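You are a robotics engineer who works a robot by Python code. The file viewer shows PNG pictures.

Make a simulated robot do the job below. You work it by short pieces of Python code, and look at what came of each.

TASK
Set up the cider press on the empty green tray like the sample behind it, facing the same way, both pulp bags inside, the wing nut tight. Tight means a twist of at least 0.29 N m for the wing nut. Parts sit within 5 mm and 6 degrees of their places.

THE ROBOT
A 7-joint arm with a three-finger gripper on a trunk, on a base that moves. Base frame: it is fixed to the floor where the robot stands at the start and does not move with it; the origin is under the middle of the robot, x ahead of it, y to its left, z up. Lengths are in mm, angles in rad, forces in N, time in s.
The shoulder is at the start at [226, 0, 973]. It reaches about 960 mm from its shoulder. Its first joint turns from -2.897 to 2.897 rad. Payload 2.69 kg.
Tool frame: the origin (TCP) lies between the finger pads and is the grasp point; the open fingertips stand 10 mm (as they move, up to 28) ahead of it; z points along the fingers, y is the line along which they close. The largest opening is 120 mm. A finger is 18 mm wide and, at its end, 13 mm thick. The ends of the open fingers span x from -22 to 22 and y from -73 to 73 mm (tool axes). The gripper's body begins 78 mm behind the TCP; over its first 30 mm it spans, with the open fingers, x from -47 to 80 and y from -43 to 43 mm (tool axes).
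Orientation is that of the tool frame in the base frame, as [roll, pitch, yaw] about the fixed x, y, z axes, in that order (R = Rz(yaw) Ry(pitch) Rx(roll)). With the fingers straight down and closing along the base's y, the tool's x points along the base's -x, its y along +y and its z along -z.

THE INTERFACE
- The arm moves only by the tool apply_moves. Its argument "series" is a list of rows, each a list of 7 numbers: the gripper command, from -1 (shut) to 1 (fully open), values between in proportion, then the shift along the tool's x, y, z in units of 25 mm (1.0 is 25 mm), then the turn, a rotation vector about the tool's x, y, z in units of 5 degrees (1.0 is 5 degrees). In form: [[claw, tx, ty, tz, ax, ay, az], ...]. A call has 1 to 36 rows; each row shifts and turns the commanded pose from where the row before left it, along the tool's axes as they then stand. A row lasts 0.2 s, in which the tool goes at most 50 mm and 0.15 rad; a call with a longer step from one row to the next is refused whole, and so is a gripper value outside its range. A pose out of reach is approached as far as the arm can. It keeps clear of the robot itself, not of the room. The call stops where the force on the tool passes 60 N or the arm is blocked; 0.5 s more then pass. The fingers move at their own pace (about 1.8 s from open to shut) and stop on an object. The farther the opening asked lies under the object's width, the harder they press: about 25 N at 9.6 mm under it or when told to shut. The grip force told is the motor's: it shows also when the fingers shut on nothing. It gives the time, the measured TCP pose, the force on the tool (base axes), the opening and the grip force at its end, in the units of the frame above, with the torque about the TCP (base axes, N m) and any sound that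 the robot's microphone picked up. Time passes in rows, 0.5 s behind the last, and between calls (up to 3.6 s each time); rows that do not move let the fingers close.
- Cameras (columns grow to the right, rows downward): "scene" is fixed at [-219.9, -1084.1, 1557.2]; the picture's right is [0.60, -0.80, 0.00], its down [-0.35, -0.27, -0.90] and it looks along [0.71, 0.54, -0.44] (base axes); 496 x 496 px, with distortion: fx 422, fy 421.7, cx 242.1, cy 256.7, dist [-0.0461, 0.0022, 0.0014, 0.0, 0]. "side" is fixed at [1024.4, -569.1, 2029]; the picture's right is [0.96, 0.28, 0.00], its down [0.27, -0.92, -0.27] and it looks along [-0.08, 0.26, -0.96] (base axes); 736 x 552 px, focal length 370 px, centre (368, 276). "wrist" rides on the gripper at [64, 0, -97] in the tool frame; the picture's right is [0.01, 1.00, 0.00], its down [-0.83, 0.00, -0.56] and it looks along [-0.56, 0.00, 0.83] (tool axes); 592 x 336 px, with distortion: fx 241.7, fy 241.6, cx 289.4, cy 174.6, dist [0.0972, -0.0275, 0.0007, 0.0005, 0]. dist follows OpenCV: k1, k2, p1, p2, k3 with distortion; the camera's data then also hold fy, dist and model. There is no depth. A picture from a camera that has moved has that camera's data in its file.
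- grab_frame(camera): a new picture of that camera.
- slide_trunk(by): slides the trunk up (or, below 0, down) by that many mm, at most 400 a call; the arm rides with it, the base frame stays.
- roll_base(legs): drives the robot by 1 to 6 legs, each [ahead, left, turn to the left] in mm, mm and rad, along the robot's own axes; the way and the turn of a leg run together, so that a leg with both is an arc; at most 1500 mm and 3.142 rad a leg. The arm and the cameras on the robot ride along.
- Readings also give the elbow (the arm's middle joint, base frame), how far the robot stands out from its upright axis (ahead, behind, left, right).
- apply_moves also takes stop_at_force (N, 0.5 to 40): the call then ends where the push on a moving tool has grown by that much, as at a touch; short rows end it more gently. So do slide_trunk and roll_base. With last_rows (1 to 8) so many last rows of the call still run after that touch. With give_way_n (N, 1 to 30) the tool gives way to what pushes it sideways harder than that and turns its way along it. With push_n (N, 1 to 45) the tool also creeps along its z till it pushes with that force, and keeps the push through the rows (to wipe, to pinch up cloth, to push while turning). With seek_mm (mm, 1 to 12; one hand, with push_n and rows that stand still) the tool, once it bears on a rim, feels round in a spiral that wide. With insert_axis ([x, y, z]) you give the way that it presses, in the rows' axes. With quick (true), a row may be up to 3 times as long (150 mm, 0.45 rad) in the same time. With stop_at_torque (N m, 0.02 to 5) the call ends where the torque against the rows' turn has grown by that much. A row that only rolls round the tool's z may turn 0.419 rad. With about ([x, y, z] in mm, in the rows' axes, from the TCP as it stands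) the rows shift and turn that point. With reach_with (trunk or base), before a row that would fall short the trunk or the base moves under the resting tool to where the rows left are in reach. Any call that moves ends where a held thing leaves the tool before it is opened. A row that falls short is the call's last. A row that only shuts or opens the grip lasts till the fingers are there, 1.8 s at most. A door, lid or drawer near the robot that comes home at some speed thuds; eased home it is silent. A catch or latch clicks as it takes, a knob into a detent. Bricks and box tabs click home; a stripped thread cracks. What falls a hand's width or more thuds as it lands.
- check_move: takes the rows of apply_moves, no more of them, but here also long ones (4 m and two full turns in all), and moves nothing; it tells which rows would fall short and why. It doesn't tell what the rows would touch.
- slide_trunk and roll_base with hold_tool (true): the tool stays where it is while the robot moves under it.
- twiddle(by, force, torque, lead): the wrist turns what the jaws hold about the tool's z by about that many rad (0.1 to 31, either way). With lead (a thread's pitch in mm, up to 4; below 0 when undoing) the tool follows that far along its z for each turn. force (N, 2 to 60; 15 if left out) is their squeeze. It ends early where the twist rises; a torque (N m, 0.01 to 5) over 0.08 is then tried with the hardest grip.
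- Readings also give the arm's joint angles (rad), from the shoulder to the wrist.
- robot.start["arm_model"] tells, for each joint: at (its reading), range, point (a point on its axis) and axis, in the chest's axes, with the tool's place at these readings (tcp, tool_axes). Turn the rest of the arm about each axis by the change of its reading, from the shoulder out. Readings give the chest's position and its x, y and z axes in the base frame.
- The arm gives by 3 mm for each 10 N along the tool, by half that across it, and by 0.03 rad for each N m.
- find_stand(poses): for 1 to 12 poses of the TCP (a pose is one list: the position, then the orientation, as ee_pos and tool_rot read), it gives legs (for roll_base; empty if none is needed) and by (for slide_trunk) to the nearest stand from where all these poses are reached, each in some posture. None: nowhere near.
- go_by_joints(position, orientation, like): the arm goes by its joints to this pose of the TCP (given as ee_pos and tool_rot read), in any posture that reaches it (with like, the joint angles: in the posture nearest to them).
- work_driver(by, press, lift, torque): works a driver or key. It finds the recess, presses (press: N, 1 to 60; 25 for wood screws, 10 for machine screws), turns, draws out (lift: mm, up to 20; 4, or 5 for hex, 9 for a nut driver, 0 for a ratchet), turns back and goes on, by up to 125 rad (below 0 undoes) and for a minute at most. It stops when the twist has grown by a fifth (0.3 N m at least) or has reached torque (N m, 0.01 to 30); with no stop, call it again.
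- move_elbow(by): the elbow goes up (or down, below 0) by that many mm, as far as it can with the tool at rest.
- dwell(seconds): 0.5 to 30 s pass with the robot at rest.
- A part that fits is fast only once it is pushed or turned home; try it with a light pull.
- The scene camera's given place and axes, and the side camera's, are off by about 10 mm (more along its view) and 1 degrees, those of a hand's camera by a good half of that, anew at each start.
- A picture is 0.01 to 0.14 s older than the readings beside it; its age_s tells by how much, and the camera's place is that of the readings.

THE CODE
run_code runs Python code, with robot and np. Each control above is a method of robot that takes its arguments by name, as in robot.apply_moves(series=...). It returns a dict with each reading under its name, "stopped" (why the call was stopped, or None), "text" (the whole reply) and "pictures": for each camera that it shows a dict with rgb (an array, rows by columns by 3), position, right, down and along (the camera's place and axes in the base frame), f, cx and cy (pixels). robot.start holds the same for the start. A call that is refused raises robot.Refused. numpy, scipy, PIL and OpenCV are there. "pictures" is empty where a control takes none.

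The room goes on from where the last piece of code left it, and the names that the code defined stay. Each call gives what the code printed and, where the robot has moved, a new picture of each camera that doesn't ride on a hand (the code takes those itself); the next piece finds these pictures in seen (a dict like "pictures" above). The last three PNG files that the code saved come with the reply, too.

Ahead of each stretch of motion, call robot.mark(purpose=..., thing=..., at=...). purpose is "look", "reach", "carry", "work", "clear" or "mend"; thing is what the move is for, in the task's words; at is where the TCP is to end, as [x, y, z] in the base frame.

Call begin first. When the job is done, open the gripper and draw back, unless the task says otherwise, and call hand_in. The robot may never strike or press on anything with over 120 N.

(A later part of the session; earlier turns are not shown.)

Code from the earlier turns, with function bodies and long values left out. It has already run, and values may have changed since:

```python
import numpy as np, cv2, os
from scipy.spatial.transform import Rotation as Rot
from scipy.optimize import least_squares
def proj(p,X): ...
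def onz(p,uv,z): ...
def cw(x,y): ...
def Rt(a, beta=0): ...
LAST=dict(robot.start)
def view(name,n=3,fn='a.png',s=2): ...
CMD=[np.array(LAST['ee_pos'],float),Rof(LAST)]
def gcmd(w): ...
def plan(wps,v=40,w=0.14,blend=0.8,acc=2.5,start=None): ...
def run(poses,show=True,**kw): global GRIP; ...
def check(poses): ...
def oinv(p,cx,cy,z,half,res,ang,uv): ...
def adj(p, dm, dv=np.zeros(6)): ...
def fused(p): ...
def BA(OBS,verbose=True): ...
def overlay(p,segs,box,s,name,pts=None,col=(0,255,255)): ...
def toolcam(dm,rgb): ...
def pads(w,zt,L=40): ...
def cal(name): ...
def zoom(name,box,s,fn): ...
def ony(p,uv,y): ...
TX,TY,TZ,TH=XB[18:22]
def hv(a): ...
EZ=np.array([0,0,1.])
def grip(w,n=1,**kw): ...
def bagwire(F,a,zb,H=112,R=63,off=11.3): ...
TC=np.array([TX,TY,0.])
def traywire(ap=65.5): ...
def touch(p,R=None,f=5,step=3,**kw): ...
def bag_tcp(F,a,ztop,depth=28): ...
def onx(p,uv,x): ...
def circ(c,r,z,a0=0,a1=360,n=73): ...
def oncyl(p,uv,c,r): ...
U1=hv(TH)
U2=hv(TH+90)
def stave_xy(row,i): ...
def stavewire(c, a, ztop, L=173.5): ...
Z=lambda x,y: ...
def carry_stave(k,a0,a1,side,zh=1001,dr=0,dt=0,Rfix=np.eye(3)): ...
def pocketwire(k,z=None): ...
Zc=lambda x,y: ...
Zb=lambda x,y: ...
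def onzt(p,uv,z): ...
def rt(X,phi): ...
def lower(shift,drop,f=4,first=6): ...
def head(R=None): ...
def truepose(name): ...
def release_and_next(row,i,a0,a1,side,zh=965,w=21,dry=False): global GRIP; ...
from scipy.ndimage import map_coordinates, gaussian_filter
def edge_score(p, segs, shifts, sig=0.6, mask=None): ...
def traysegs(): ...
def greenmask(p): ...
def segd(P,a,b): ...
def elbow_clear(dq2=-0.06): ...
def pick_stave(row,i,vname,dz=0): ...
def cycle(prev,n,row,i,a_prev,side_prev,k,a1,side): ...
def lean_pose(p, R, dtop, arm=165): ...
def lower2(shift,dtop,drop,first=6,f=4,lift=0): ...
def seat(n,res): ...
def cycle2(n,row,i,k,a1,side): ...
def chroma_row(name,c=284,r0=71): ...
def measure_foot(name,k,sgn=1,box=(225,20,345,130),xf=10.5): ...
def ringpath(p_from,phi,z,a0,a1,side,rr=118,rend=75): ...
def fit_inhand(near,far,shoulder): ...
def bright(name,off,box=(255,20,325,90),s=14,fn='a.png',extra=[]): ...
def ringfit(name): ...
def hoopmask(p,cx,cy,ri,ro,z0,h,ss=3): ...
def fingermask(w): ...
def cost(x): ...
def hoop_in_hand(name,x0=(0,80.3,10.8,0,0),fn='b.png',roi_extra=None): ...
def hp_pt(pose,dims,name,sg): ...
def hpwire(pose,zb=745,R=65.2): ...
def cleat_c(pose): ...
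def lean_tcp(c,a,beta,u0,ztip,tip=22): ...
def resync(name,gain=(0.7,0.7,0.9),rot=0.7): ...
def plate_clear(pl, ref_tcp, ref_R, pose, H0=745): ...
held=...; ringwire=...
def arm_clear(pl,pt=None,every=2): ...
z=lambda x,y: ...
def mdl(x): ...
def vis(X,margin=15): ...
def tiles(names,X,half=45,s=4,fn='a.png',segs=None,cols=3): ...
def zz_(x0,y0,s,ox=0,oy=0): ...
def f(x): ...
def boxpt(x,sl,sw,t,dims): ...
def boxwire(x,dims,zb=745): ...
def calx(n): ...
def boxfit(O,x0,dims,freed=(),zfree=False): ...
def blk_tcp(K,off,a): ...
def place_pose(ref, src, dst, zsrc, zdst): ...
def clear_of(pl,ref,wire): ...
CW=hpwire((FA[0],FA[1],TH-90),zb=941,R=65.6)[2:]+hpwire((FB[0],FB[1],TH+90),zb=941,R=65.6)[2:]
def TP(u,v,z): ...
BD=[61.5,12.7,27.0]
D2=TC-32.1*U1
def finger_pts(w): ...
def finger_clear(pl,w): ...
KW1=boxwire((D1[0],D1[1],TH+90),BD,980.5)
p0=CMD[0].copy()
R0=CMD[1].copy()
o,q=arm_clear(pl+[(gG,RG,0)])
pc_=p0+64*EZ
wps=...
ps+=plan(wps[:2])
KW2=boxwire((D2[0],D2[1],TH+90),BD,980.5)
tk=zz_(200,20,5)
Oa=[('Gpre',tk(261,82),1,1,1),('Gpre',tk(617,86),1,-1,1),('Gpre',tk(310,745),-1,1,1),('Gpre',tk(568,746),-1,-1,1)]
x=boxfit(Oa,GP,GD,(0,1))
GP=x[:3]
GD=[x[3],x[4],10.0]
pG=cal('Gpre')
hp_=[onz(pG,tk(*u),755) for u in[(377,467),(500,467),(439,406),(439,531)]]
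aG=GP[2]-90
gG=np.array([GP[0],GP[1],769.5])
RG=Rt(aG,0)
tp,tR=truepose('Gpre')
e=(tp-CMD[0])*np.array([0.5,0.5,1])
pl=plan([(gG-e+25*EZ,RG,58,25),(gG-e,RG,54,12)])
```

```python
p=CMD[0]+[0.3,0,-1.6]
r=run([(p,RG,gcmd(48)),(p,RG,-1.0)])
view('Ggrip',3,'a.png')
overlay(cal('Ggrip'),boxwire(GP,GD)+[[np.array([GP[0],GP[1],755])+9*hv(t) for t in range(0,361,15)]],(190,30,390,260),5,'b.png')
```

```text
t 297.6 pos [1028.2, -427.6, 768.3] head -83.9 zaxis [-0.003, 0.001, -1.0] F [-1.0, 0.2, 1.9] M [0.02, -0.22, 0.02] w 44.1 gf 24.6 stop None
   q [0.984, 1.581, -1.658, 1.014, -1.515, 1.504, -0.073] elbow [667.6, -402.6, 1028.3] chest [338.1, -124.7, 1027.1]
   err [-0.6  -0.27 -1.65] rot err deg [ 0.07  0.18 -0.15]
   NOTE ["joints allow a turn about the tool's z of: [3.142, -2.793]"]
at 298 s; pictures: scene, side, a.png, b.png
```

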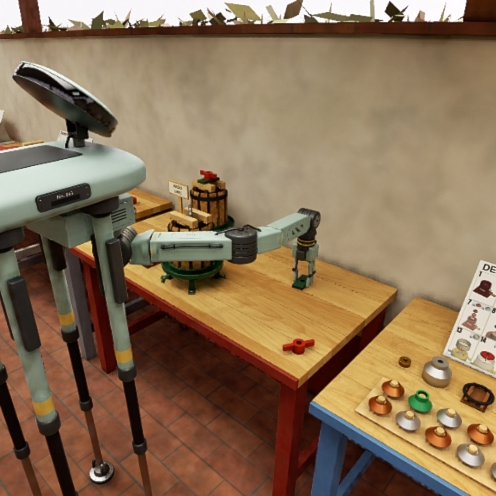

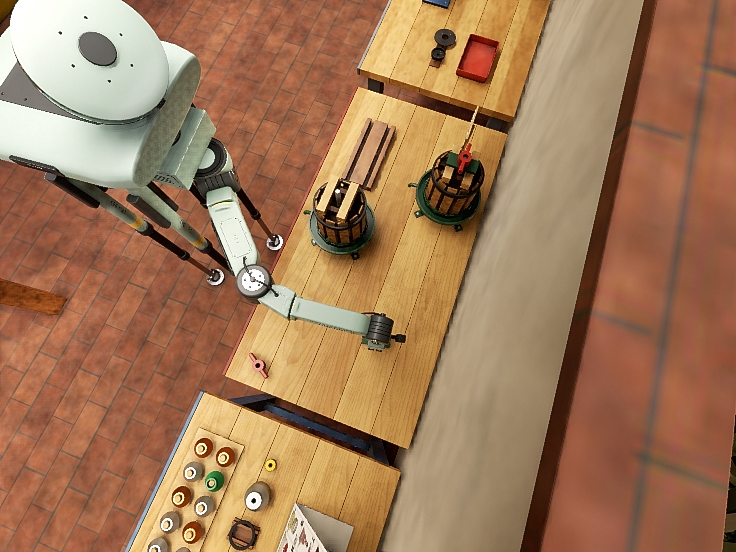

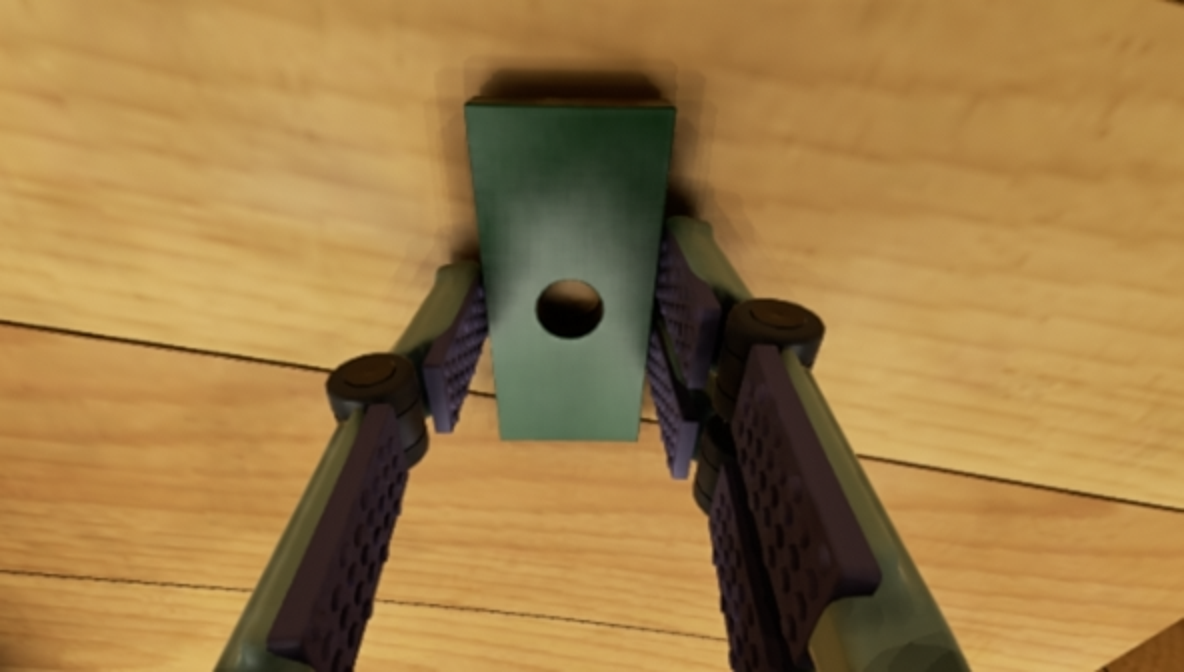

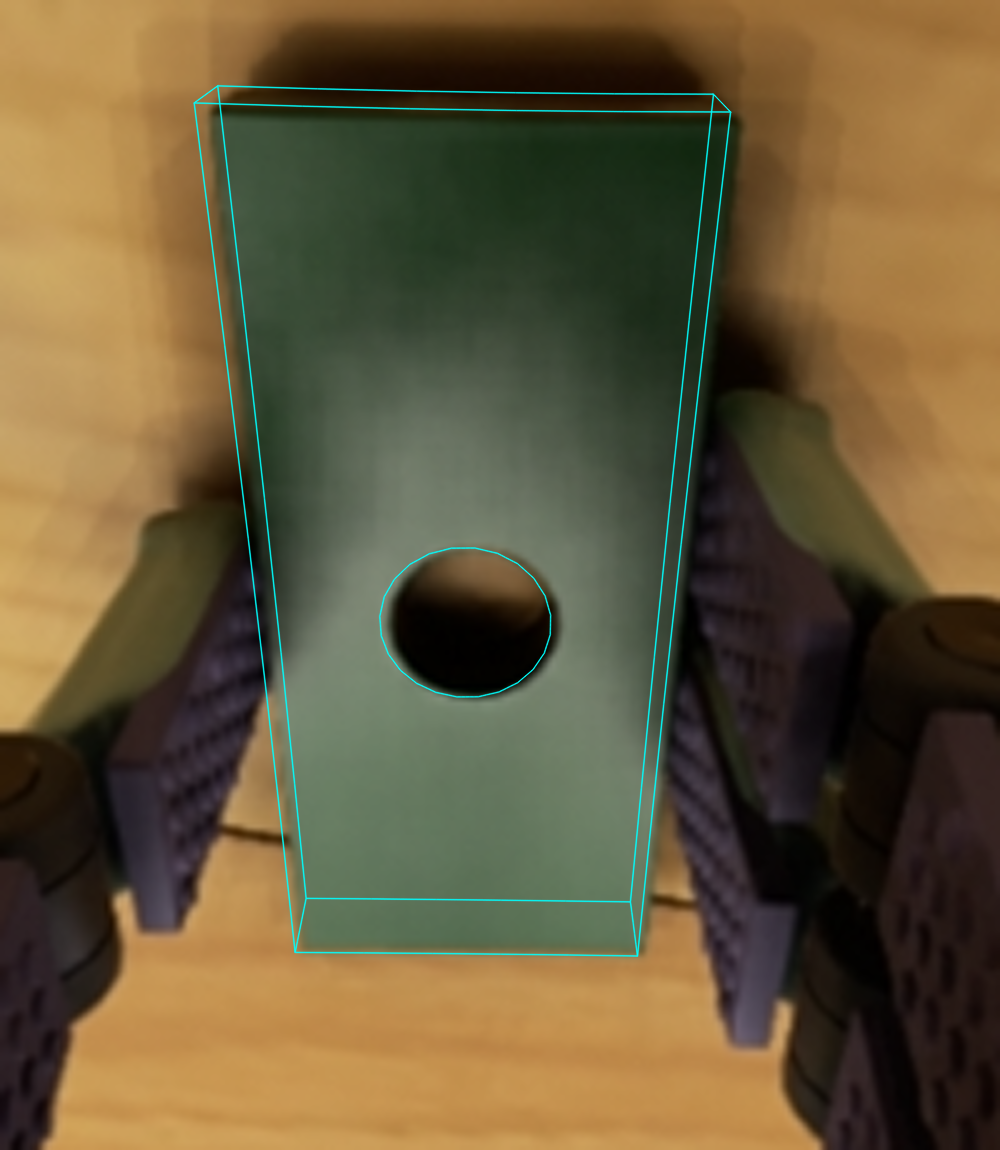

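```python
tk=zz_(190,30,5)
Oa=[('Ggrip',tk(213,117),1,1,1),('Ggrip',tk(741,124),1,-1,1),('Ggrip',tk(303,950),-1,1,1),('Ggrip',tk(644,953),-1,-1,1)]
x=boxfit(Oa,GP,GD,(0,1)); GPg=x[:3]; x=boxfit(Oa,GP,GD,(2,))
pG=cal('Ggrip'); hp_=[onz(pG,tk(*u),755) for u in[(391,625),(561,625),(476,550),(476,699)]]; print(np.round(hp_,1),np.mean(hp_,0))
gGP,RGP=place_pose('Ggrip',GPg,(TC[0],TC[1],TH),745,1008.0); print(gGP,rt(gGP,TH),Rot.from_matrix(RGP@Rt(TH-90,0).T).as_rotvec(degrees=True))
RGP=Rt(TH-90,0); hov=gGP+(1049-1008)*EZ
wps=[(CMD[0]+[0,0,35],RG,None,25),(TP(110,-175,1020),Rt(-90,0),None),(hov+22*U1-38*U2+8*EZ,RGP,None,38),(hov,RGP,None,18)]
pl=plan(wps)
print(clear_of(pl,'Ggrip',boxwire(GPg,GD))); print(check(pl),len(pl)); print([x[0] for x in arm_clear(pl)[0]]); print(finger_clear(pl+[(gGP,RGP,0)],44))
```

```text
[1027.88 -427.94    6.13   47.08   21.5 ] [-0.1 -0.2 -0.   0.2  0.2 -0.1  0.   0.1]
[1027.04 -428.01    6.13    8.6 ] [ 0.1 -0.3 -0.2  0.1  0.4  0.  -0.2  0.2]
[[1027.1 -419.1  755. ]
 [1029.3 -436.8  755. ]
 [1036.8 -427.   755. ]
 [1018.9 -429.   755. ]] [1028.01 -427.97  755.  ]
[ 801.91  -73.49 1031.47] [  -0.05    0.12 1031.47] [ 0.07  0.1  -0.08]
[(751, 381), (765, 380), (789, 370), (816, 345), (844, 317), (872, 290), (899, 263), (927, 235), (955, 208), (981, 181), (1002, 151), (1015, 117), (1028, 83), (1041, 52), (1052, 24), (1054, 4), (1051, 10), (1049, 18), (1048, 22)]
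every row is in reach 19
[313, 317, 330, 311, 296, 286, 270, 267, 257, 252, 252]
[367, 366, 356, 331, 304, 277, 249, 222, 195, 169, 140, 109, 77, 43, 18, 15, 12, 16, 17, 14]
at 298 s; pictures: scene, side
```

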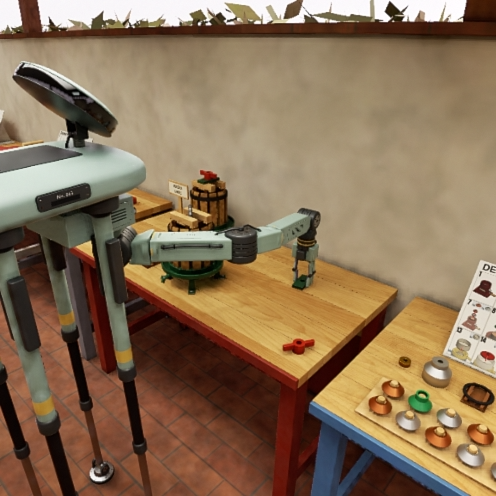

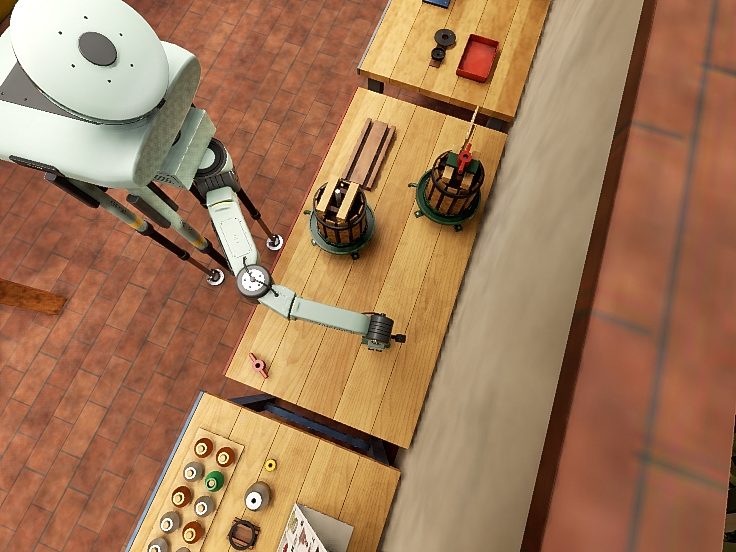

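```python
robot.mark(purpose='carry',thing='green plate',at=gGP.tolist())
run(pl)
view('Ghov',3,'a.png')
GW=boxwire(GPg,GD)+[[np.array([GPg[0],GPg[1],755])+9*hv(t) for t in range(0,361,15)]]
Wh=held('Ghov','Ggrip',GW)
c=np.mean(Wh[0][:4],0); print(rt(c,TH), [rt(x,TH) for x in Wh[0][:4]])
D1=TC+30.3*U1-1.3*U2; D2=TC-34.0*U1+0.3*U2
KW1=boxwire((D1[0],D1[1],TH+90),BD,980.5); KW2=boxwire((D2[0],D2[1],TH+90),BD,980.5)
overlay(cal('Ghov'),Wh+ringwire()+KW1[1:2]+KW2[1:2],(150,0,430,260),4,'b.png')
```

```text
t 301.8 pos [801.6, -73.9, 1072.1] head -94.5 zaxis [-0.002, 0.004, -1.0] F [0.3, -0.1, -3.6] M [0.01, 0.0, 0.0] w 44.1 gf 25.0 stop None
   q [1.03, 2.053, -1.077, 1.95, -0.923, 1.789, 1.203] elbow [627.0, -374.8, 1206.7] chest [338.4, -124.7, 1027.1]
   err [-0.31 -0.41 -0.37] rot err deg [0.21 0.1  0.26]
   NOTE ["joints allow a turn about the tool's z of: [1.745, -4.363]"]
[  -0.5    -0.41 1048.98] [array([  47.14,   21.51, 1049.04]), array([  47.37,  -21.84, 1048.93]), array([ -48.14,  -22.33, 1048.93]), array([ -48.36,   21.02, 1049.04])]
at 302 s; pictures: scene, side, a.png, b.png
```

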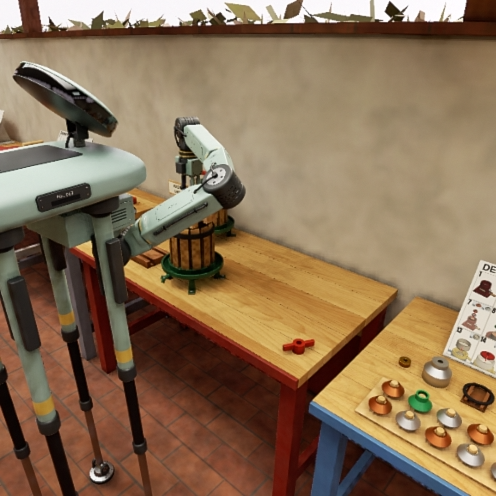

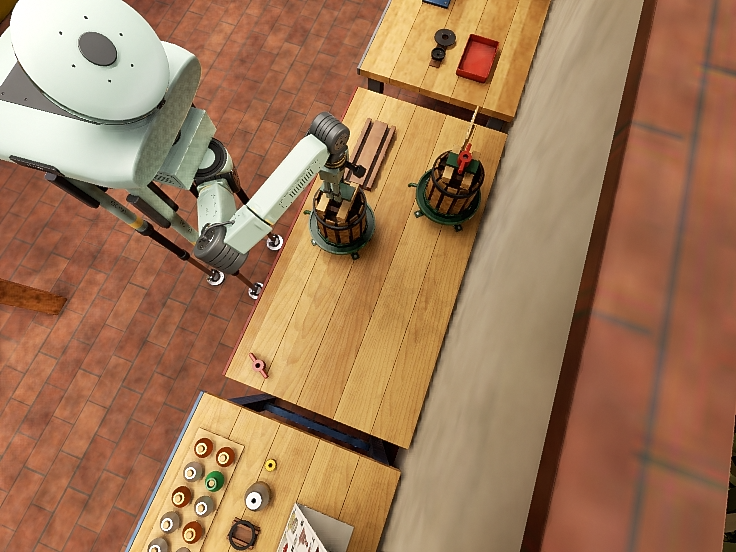

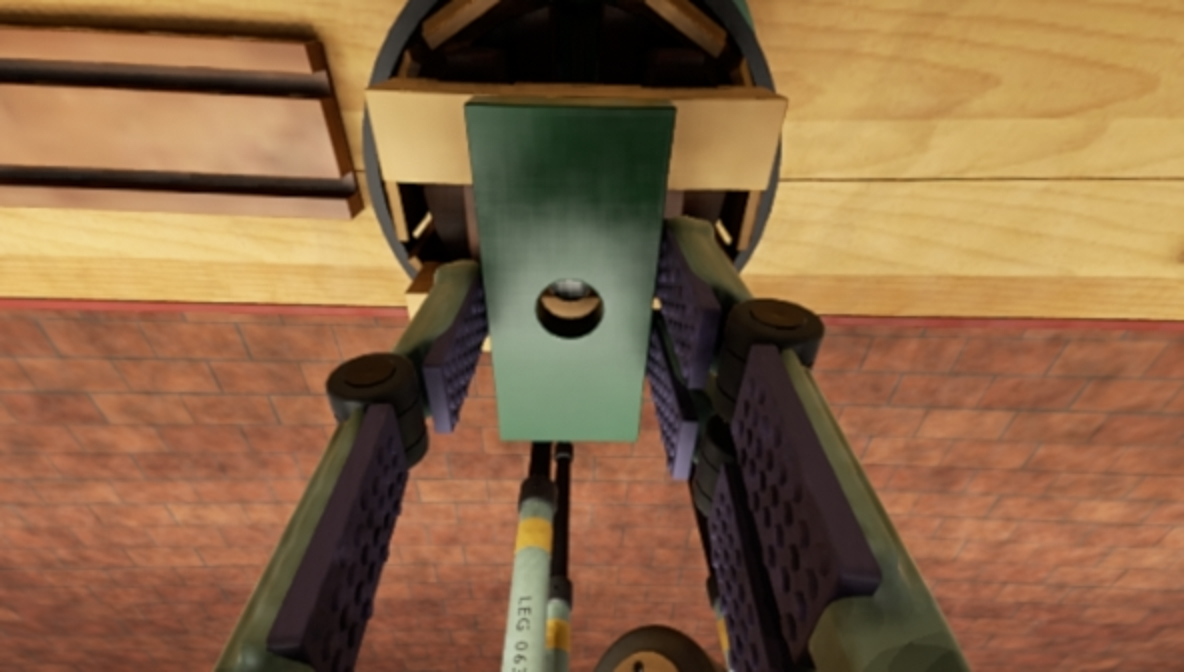

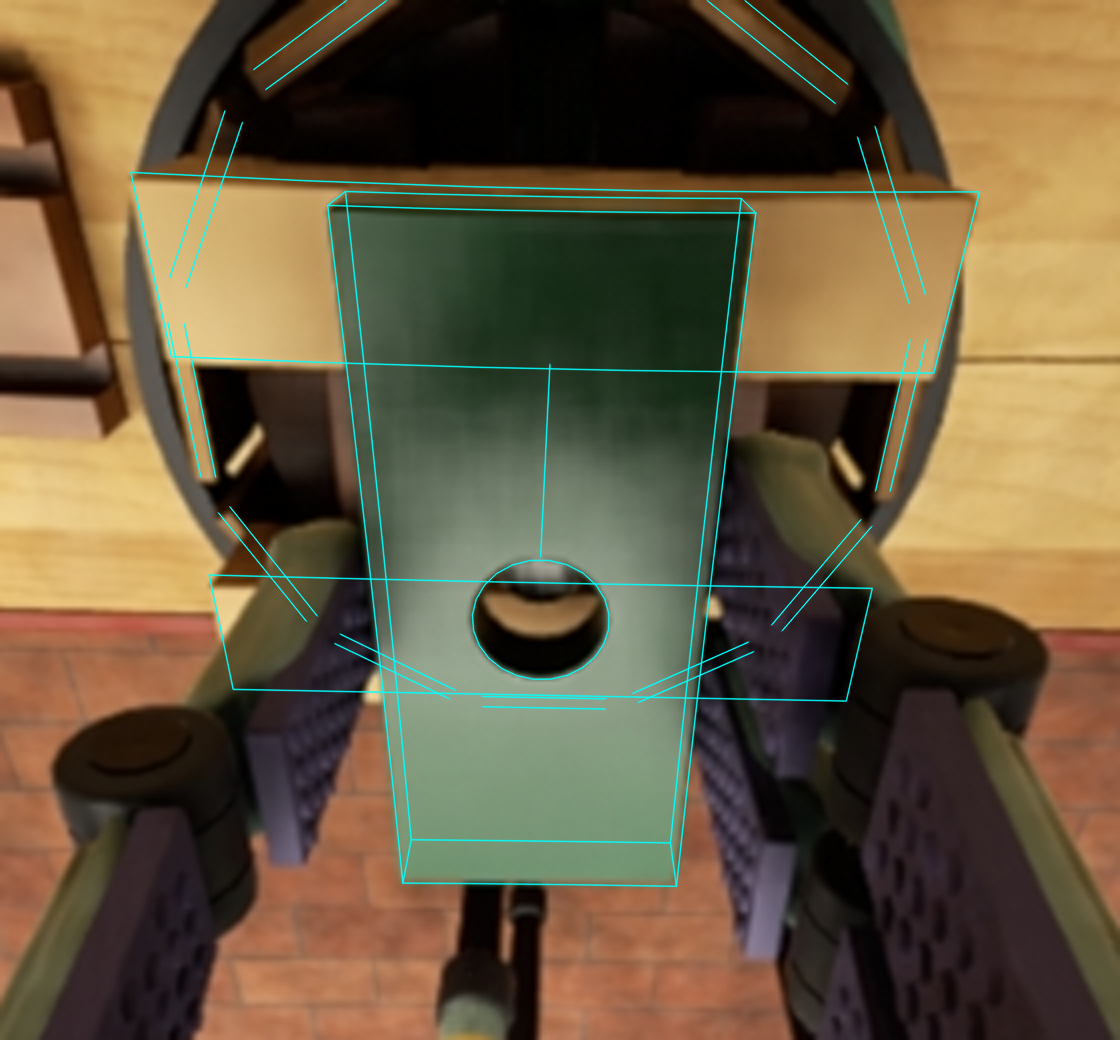

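```python
r=lower2(-0.4*U1+0.2*U2,np.zeros(3),46,first=5,f=4)
view('Gdown',3,'a.png')
Wh=held('Gdown','Ggrip',GW)
c=np.mean(Wh[0][:4],0); print(rt(c,TH), [rt(x,TH) for x in Wh[0][:4]])
for x in vis([679,-616,765.])[:14]: print(x)
```

```text
t 304.7 pos [802.3, -74.4, 1034.7] head -94.5 zaxis [-0.002, 0.004, -1.0] F [-1.2, 0.1, -2.3] M [-0.02, 0.0, -0.03] w 44.1 gf 24.9 stop stopped in row 12: the force on the tool changed by as much as was asked; the commanded pose now lies on the row's line, as far along as the tool got
   q [1.037, 2.004, -1.126, 2.025, -0.977, 1.738, 1.225] elbow [629.5, -383.8, 1189.9] chest [339.4, -125.3, 1026.1]
STOPPED: stopped in row 12: the force on the tool changed by as much as was asked; the commanded pose now lies on the row's line, as far along as the tool got
[  -0.09   -0.2  1011.3 ] [array([  47.56,   21.71, 1011.34]), array([  47.77,  -21.64, 1011.23]), array([ -47.73,  -22.11, 1011.25]), array([ -47.94,   21.23, 1011.36])]
(153, 'hgrip', [65, 247], [820, -503, 867])
(208, 'hpre', [125, 201], [823, -490, 924])
(273, 'hlift', [183, 192], [809, -455, 979])
(332, 'Agrip', [306, 261], [709, -279, 865])
(389, 'Apre', [304, 225], [713, -256, 930])
(426, 's4hov', [16, 195], [705, -92, 1095])
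(480, 's8down', [563, 273], [832, 19, 1065])
(507, 's8hov', [547, 256], [832, 18, 1096])
(508, 'Bgrip', [79, 269], [1098, -83, 857])
(521, 'w4', [573, 170], [995, -46, 1176])
(531, 's5down', [157, 292], [708, -41, 1064])
(553, 'Bpre', [99, 245], [1095, -62, 910])
(553, 'b1after', [495, 181], [1014, -98, 1119])
(556, 's5hov', [164, 278], [709, -44, 1096])
at 305 s; pictures: scene, side, a.png
```

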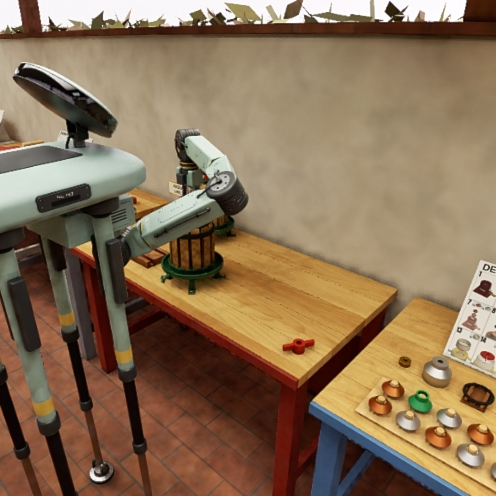

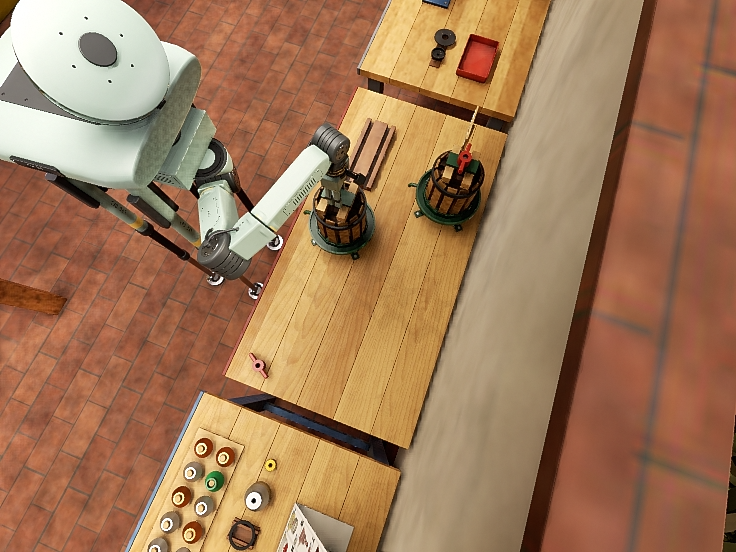

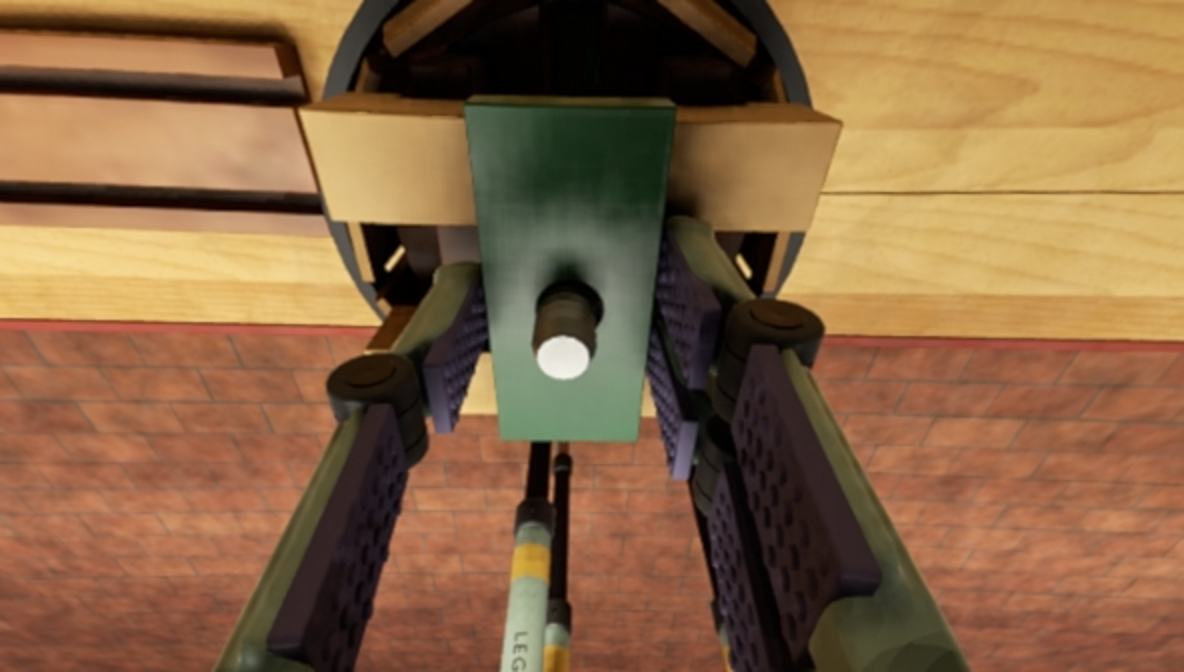

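```python
pG=cal('Gdown')
for zt in (1007.5,1009,1010.5):
    a=onz(pG,cw(299,109),zt); b=onz(pG,cw(842,123),zt); print(zt,np.linalg.norm(a-b),rt(a,TH),rt(b,TH))
for zt in (1036,1038,1040.6):
    a=onz(pG,cw(537,357),zt); b=onz(pG,cw(589,357),zt); c=onz(pG,cw(563,335),zt); d=onz(pG,cw(563,379),zt); print(zt,np.linalg.norm(a-b),np.linalg.norm(c-d),rt((c+d)/2,TH))
overlay(pG,[],(240,120,330,210),10,'b.png')
tiles(['hgrip','hpre','hlift','Agrip'],[679,-616,765.],half=65,s=4,fn='a.png',cols=2)
```

```text
1007.5 123.64719585745894 [  42.68   61.71 1007.5 ] [  42.38  -61.94 1007.5 ]
1009 122.16021799525586 [  42.92   60.94 1009.  ] [  42.62  -61.22 1009.  ]
1010.5 120.67324013305274 [  43.17   60.18 1010.5 ] [  42.87  -60.5  1010.5 ]
1036 12.649182964570894 13.099784859332285 [  -4.9     1.11 1036.  ]
1038 12.38628825432159 12.827525049780288 [  -3.48    1.04 1038.  ]
1040.6 12.04452513099748 12.473587297362695 [  -1.65    0.95 1040.6 ]
at 305 s; pictures: b.png, a.png
```

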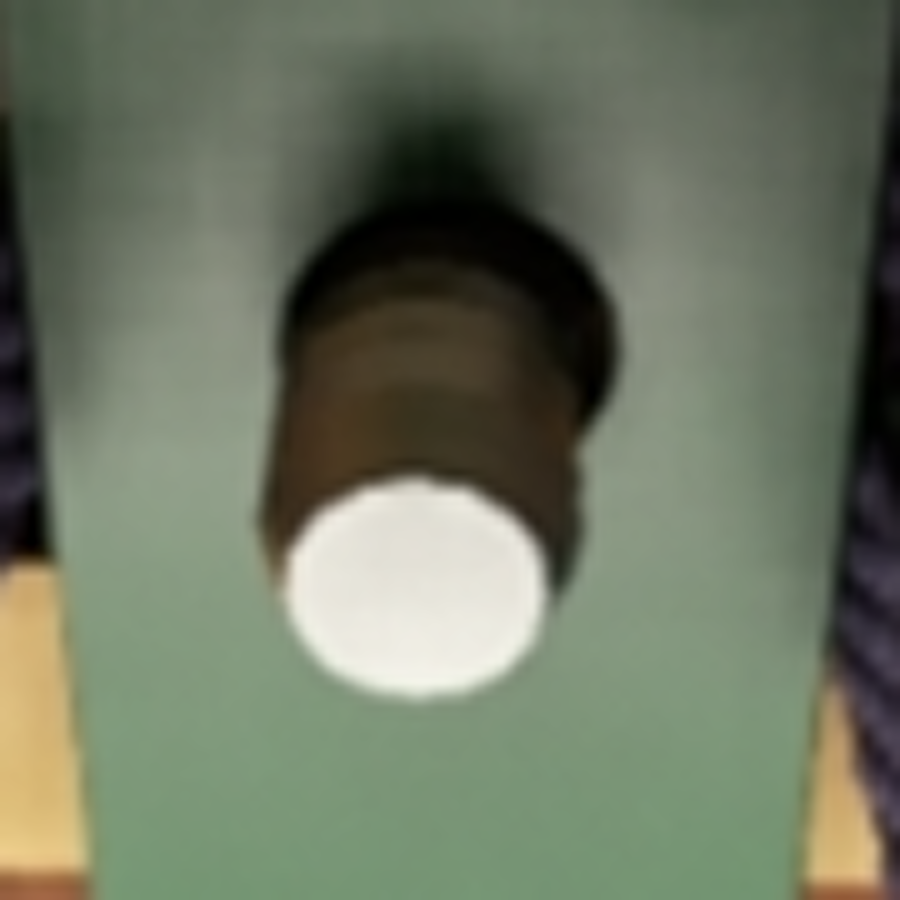

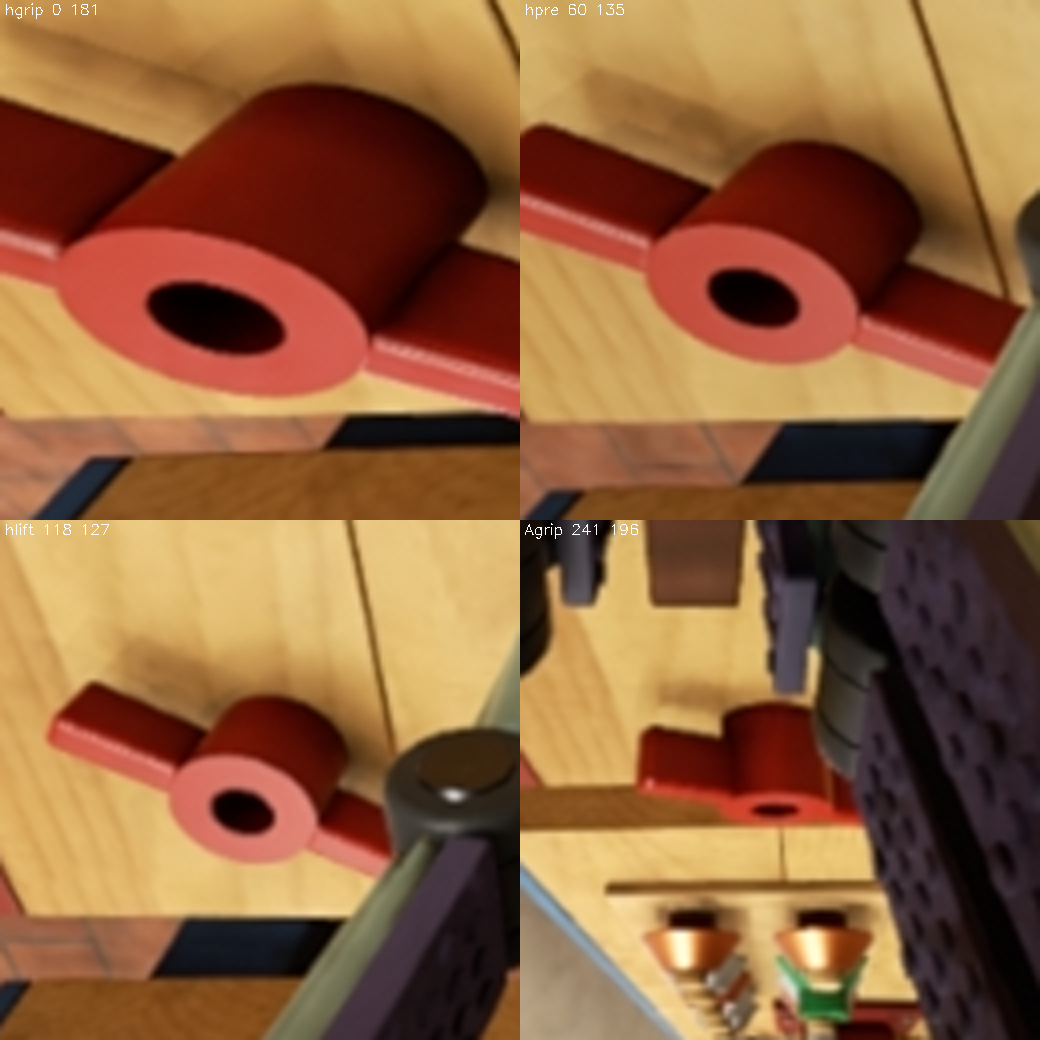

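```python
n1=zz_(0,181,4); n2=zz_(60,135,4,520); n3=zz_(118,127,4,0,520); n4=zz_(241,196,4,520,520)
NO=[('hgrip','hole',[n1(*u) for u in[(146,302),(287,333),(195,281),(238,355)]]),('hgrip','top',[n1(*u) for u in[(56,268),(367,352),(135,227),(280,397)]]),('hgrip','base',[n1(*u) for u in[(315,83),(488,188),(410,107)]]),
('hpre','hole',[n2(*u) for u in[(708,291),(800,306),(742,268),(767,327)]]),('hpre','top',[n2(*u) for u in[(647,272),(860,318),(718,223),(790,364)]]),('hpre','base',[n2(*u) for u in[(808,141),(921,222),(880,168)]]),
('hlift','hole',[n3(*u) for u in[(210,806),(275,816),(237,789),(249,834)]]),('hlift','top',[n3(*u) for u in[(169,793),(317,822),(228,755),(262,863)]]),('hlift','base',[n3(*u) for u in[(275,695),(347,755),(322,712)]])]
NC={k:cal(k) for k in('hgrip','hpre','hlift','Agrip')}
def f(x):
    cx,cy,zt,zb,R,rh=x; out=[]
    for c,k,us in NO:
        for u in us:
            X=onz(NC[c],u,zb if k=='base' else zt); out.append(np.hypot(X[0]-cx,X[1]-cy)-(rh if k=='hole' else R))
    return out
s=least_squares(f,[679,-616,777,745,19,8]); print(np.round(s.x,2),np.round(s.fun,1)); NX=s.x
s2=least_squares(lambda y:f([y[0],y[1],y[2],745,y[3],y[4]]),[679,-616,777,19,8]); print(np.round(s2.x,2),np.round(s2.fun,1))
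for c,u in[('hlift',n3(55,720)),('hlift',n3(48,742)),('hlift',n3(170,770)),('hlift',n3(166,790)),('hlift',n3(314,832)),('hlift',n3(310,848)),('hlift',n3(385,858)),('hpre',n2(520,193)),('hpre',n2(520,218)),('hpre',n2(995,362)),('hpre',n2(985,388))]:
    X=onz(NC[c],u,NX[2]); d=X[:2]-NX[:2]; print(c,np.round(X,1),round(np.linalg.norm(d),1),round(np.degrees(np.arctan2(d[1],d[0])),1))
```

```text
[ 673.64 -621.37  769.79  739.92   19.33    8.42] [ 0.5  0.1 -0.1  0.6  0.2 -0.3  0.3  0.4  0.4  0.1  0.3 -0.3  0.2  0.7 -1.2 -0.6  0.5  1.2 -1.   0.6  0.   0.1  0.2 -0.1 -1.3  0.6 -0.3  0.2 -0.6
  0.7 -1.  -0.6 -0.5]
[ 677.13 -618.12  772.99   19.19    8.29] [-0.4  0.8  0.7 -0.4 -0.8 -0.   0.5 -0.8  1.6  1.3  2.4 -0.1 -0.1  0.  -0.6 -0.7  0.   0.3 -0.8  0.7  0.2  0.4  1.5 -1.1 -1.9  1.6  0.6 -1.1 -1.5
  1.3 -1.  -1.5 -1.1]
hlift [ 636.5 -589.1  769.8] 49.2 139.0
hlift [ 631.9 -595.8  769.8] 49.0 148.5
hlift [ 659.  -606.7  769.8] 20.7 135.0
hlift [ 655.5 -613.3  769.8] 19.8 156.1
hlift [ 690.4 -630.8  769.8] 19.2 -29.3
hlift [ 687.7 -636.6  769.8] 20.7 -47.4
hlift [ 707.8 -641.9  769.8] 39.8 -31.0
hpre [ 645.1 -591.5  769.8] 41.3 133.7
hpre [ 641.8 -597.2  769.8] 40.0 142.8
hpre [ 715.6 -642.9  769.8] 47.1 -27.2
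hpre [ 710.9 -650.8  769.8] 47.5 -38.3
at 305 s; pictures: none, as the robot has not moved
```

```python
import matplotlib
ok=True
try:
    import matplotlib.pyplot as plt
except Exception as e: ok=False; print(e)
res=[]
for nm in ['Ahov','Adown','Arel','Bhov','hhov','s12hov','b2after']:
    try: p=cal(nm)
    except: continue
    cp=np.array(p['position']); d=cp[:2]-TC[:2]; d=np.r_[d/np.linalg.norm(d),0]
    zs=np.arange(950,1035,0.1); X=np.array([[TC[0],TC[1],z] for z in zs])+7.5*d
    u=proj(p,X); g=map_coordinates(p['rgb'].astype(float).mean(2),[u[:,1],u[:,0]],order=1,mode='nearest')
    g=g-gaussian_filter(g,30); F=np.abs(np.fft.rfft(g*np.hanning(len(g)),16384)); fr=np.fft.rfftfreq(16384,0.1); m=(fr>0.15)&(fr<0.7); k=np.argmax(F*m)
    print(nm,round(1/fr[k],2),round(F[k],0))
overlay(cal('Ahov'),[],(185,50,255,200),8,'a.png')
```

```text
Traceback (most recent call last):
  File "code126", line 1, in <module>
    import matplotlib
ModuleNotFoundError: No module named 'matplotlib'
at 305 s; pictures: none, as the robot has not moved
```

```python
for nm in ['Ahov','Adown','Arel','Bhov','hhov','s12hov','b2after']:
    p=cal(nm)
    cp=np.array(p['position']); d=cp[:2]-TC[:2]; d=np.r_[d/np.linalg.norm(d),0]
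    zs=np.arange(950,1035,0.1); X=np.array([[TC[0],TC[1],z] for z in zs])+7.5*d
    u=proj(p,X); g=map_coordinates(p['rgb'].astype(float).mean(2),[u[:,1],u[:,0]],order=1,mode='nearest')
    g=g-gaussian_filter(g,30); F=np.abs(np.fft.rfft(g*np.hanning(len(g)),16384)); fr=np.fft.rfftfreq(16384,0.1); m=(fr>0.15)&(fr<0.7); k=np.argmax(F*m)
    print(nm,round(1/fr[k],2),round(F[k],0))
_=overlay(cal('Ahov'),[],(185,50,255,200),7,'a.png')
```

```text
Ahov 4.07 1931.0
Adown 4.17 1165.0
Arel 4.02 1449.0
Bhov 4.0 1213.0
hhov 5.81 500.0
s12hov 3.99 1630.0
b2after 6.0 359.0
at 305 s; pictures: a.png
```

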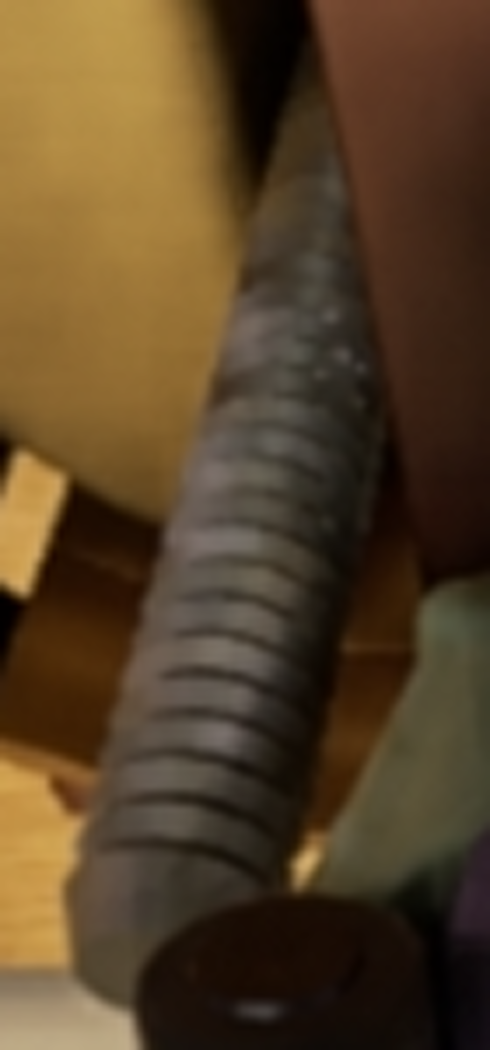

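```python
NUT=np.array([676.5,-618.5]); aN=53.5; RN=Rt(aN,0); gN=np.array([NUT[0],NUT[1],775.])
p0=CMD[0].copy(); R0=CMD[1].copy(); pc_=p0+40*EZ
wps=[(p0+12*EZ,R0,None,16),(pc_,R0,None,30),(TP(-20,-130,1072),Rt(-58,0),56),(TP(-55,-340,1010),Rt(0,0),60),(gN+[8,40,140],Rt(42,0),62),(gN+62*EZ,RN,62,30)]
pl=plan(wps,w=0.145); o,q=arm_clear(pl+[(gN,RN,0)])
for x in o: print(x)
print(q); print(check(pl+[(gN,RN,0)]),len(pl)); print(finger_clear(pl,54))
```

```text
(223, [644, -385, 1173], [803, -75, 1273], np.float64(0.0))
(250, [638, -382, 1185], [801, -82, 1303], np.float64(0.0))
(272, [593, -411, 1187], [789, -132, 1309], np.float64(0.0))
(291, [538, -434, 1186], [775, -188, 1307], np.float64(0.0))
(309, [484, -450, 1180], [760, -246, 1294], np.float64(0.0))
(334, [434, -456, 1172], [745, -304, 1277], np.float64(0.0))
(366, [395, -457, 1164], [731, -362, 1259], np.float64(0.0))
(366, [366, -456, 1154], [716, -422, 1237], np.float64(0.0))
(366, [348, -457, 1138], [703, -488, 1201], np.float64(0.0))
(366, [343, -461, 1121], [689, -554, 1164], np.float64(0.0))
(366, [344, -466, 1099], [681, -595, 1117], np.float64(0.0))
(366, [346, -470, 1080], [677, -616, 1078], np.float64(0.0))
(366, [347, -474, 1047], [677, -618, 1010], np.float64(0.0))
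(366, [347, -474, 1047], [677, -618, 1010], np.float64(0.0))
[ 1.93  1.64 -1.68  1.62 -1.51  1.46 -2.82]
every row is in reach 24
[19, 19, 13, 11, 17, 46, 77, 110, 144, 178, 212, 241, 266, 292, 317, 343, 372, 401, 432, 457, 472, 485, 493, 495]
at 305 s; pictures: scene, side
```

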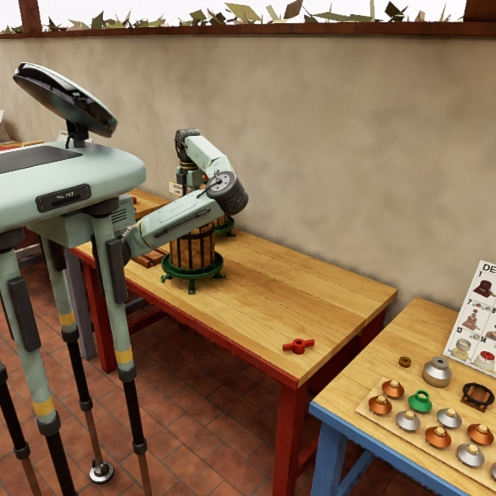

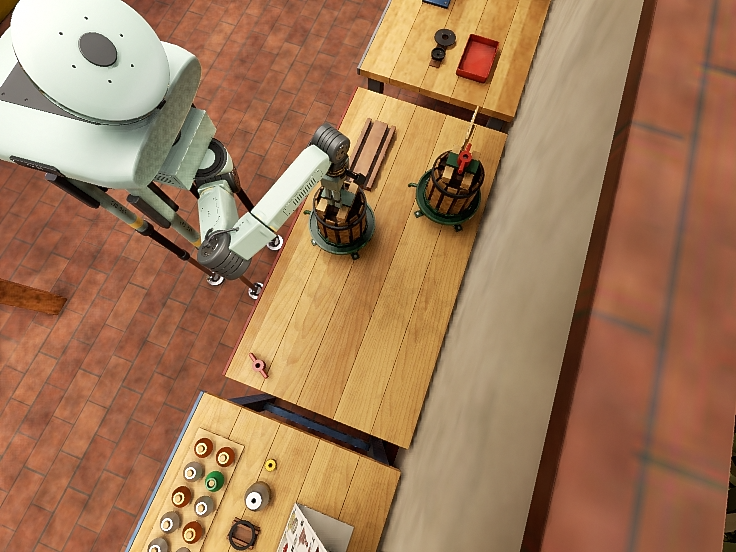

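```python
aN=47; RN=Rt(aN,0)
wps=[(p0+12*EZ,R0,None,16),(pc_,R0,None,30),(TP(-20,-130,1072),Rt(-58,0),56),(TP(-55,-340,1010),Rt(-4,0),60),(gN+[8,40,140],Rt(36,0),62),(gN+62*EZ,RN,62,30)]
robot.mark(purpose='clear',thing='green plate',at=pc_.tolist())
ps=[(p0,R0,gcmd(52))]; GRIP=gcmd(52)
ps+=plan(wps[:2])
run(ps)
view('Grel',3,'b.png')
robot.mark(purpose='reach',thing='wing nut',at=gN.tolist())
run(plan(wps[2:],w=0.145))
view('Npre',3,'a.png')
def nutwire(c,zt,ang,R=19.25,H=30,rh=8.35):
    C=np.array([c[0],c[1],0.]); o=[[C+r_*hv(t)+z*EZ for t in range(0,361,10)] for r_,z in((R,zt),(rh,zt),(R,zt-H))]
    for s in(1,-1): o.append([C+s*a*hv(ang)+b*hv(ang+90)+zt*EZ for a,b in((19,4),(49,4),(49,-4),(19,-4))])
    return o
_=overlay(cal('Npre'),nutwire(NUT,774,-36.5),(200,10,380,210),5,'c.png')
```

```text
t 306.4 pos [800.8, -74.4, 1074.2] head -94.5 zaxis [-0.002, 0.004, -1.0] F [-0.3, 0.3, 0.1] M [0.0, 0.01, -0.02] w 51.6 gf 0.1 stop None
   q [1.028, 2.051, -1.07, 1.944, -0.923, 1.798, 1.204] elbow [625.8, -374.9, 1205.7] chest [339.3, -125.4, 1026.1]
   err [-1.5  0.  -0.5] rot err deg [ 0. -0.  0.]
   NOTE ["joints allow a turn about the tool's z of: [1.745, -4.363]"]
t 311.2 pos [675.4, -618.5, 837.5] head 46.7 zaxis [-0.001, 0.003, -1.0] F [-0.3, 0.0, 0.1] M [-0.02, -0.02, 0.01] w 61.6 gf 0.1 stop None
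   q [1.939, 1.632, -1.51, 1.611, -1.506, 1.63, -2.702] elbow [344.1, -474.6, 1046.5] chest [339.4, -125.5, 1024.8]
   err [-1.1  0.   0.5] rot err deg [ 0.18  0.06 -0.35]
   NOTE ["joints allow a turn about the tool's z of: [5.76, -0.175]"]
at 311 s; pictures: scene, side, b.png, a.png, c.png
```

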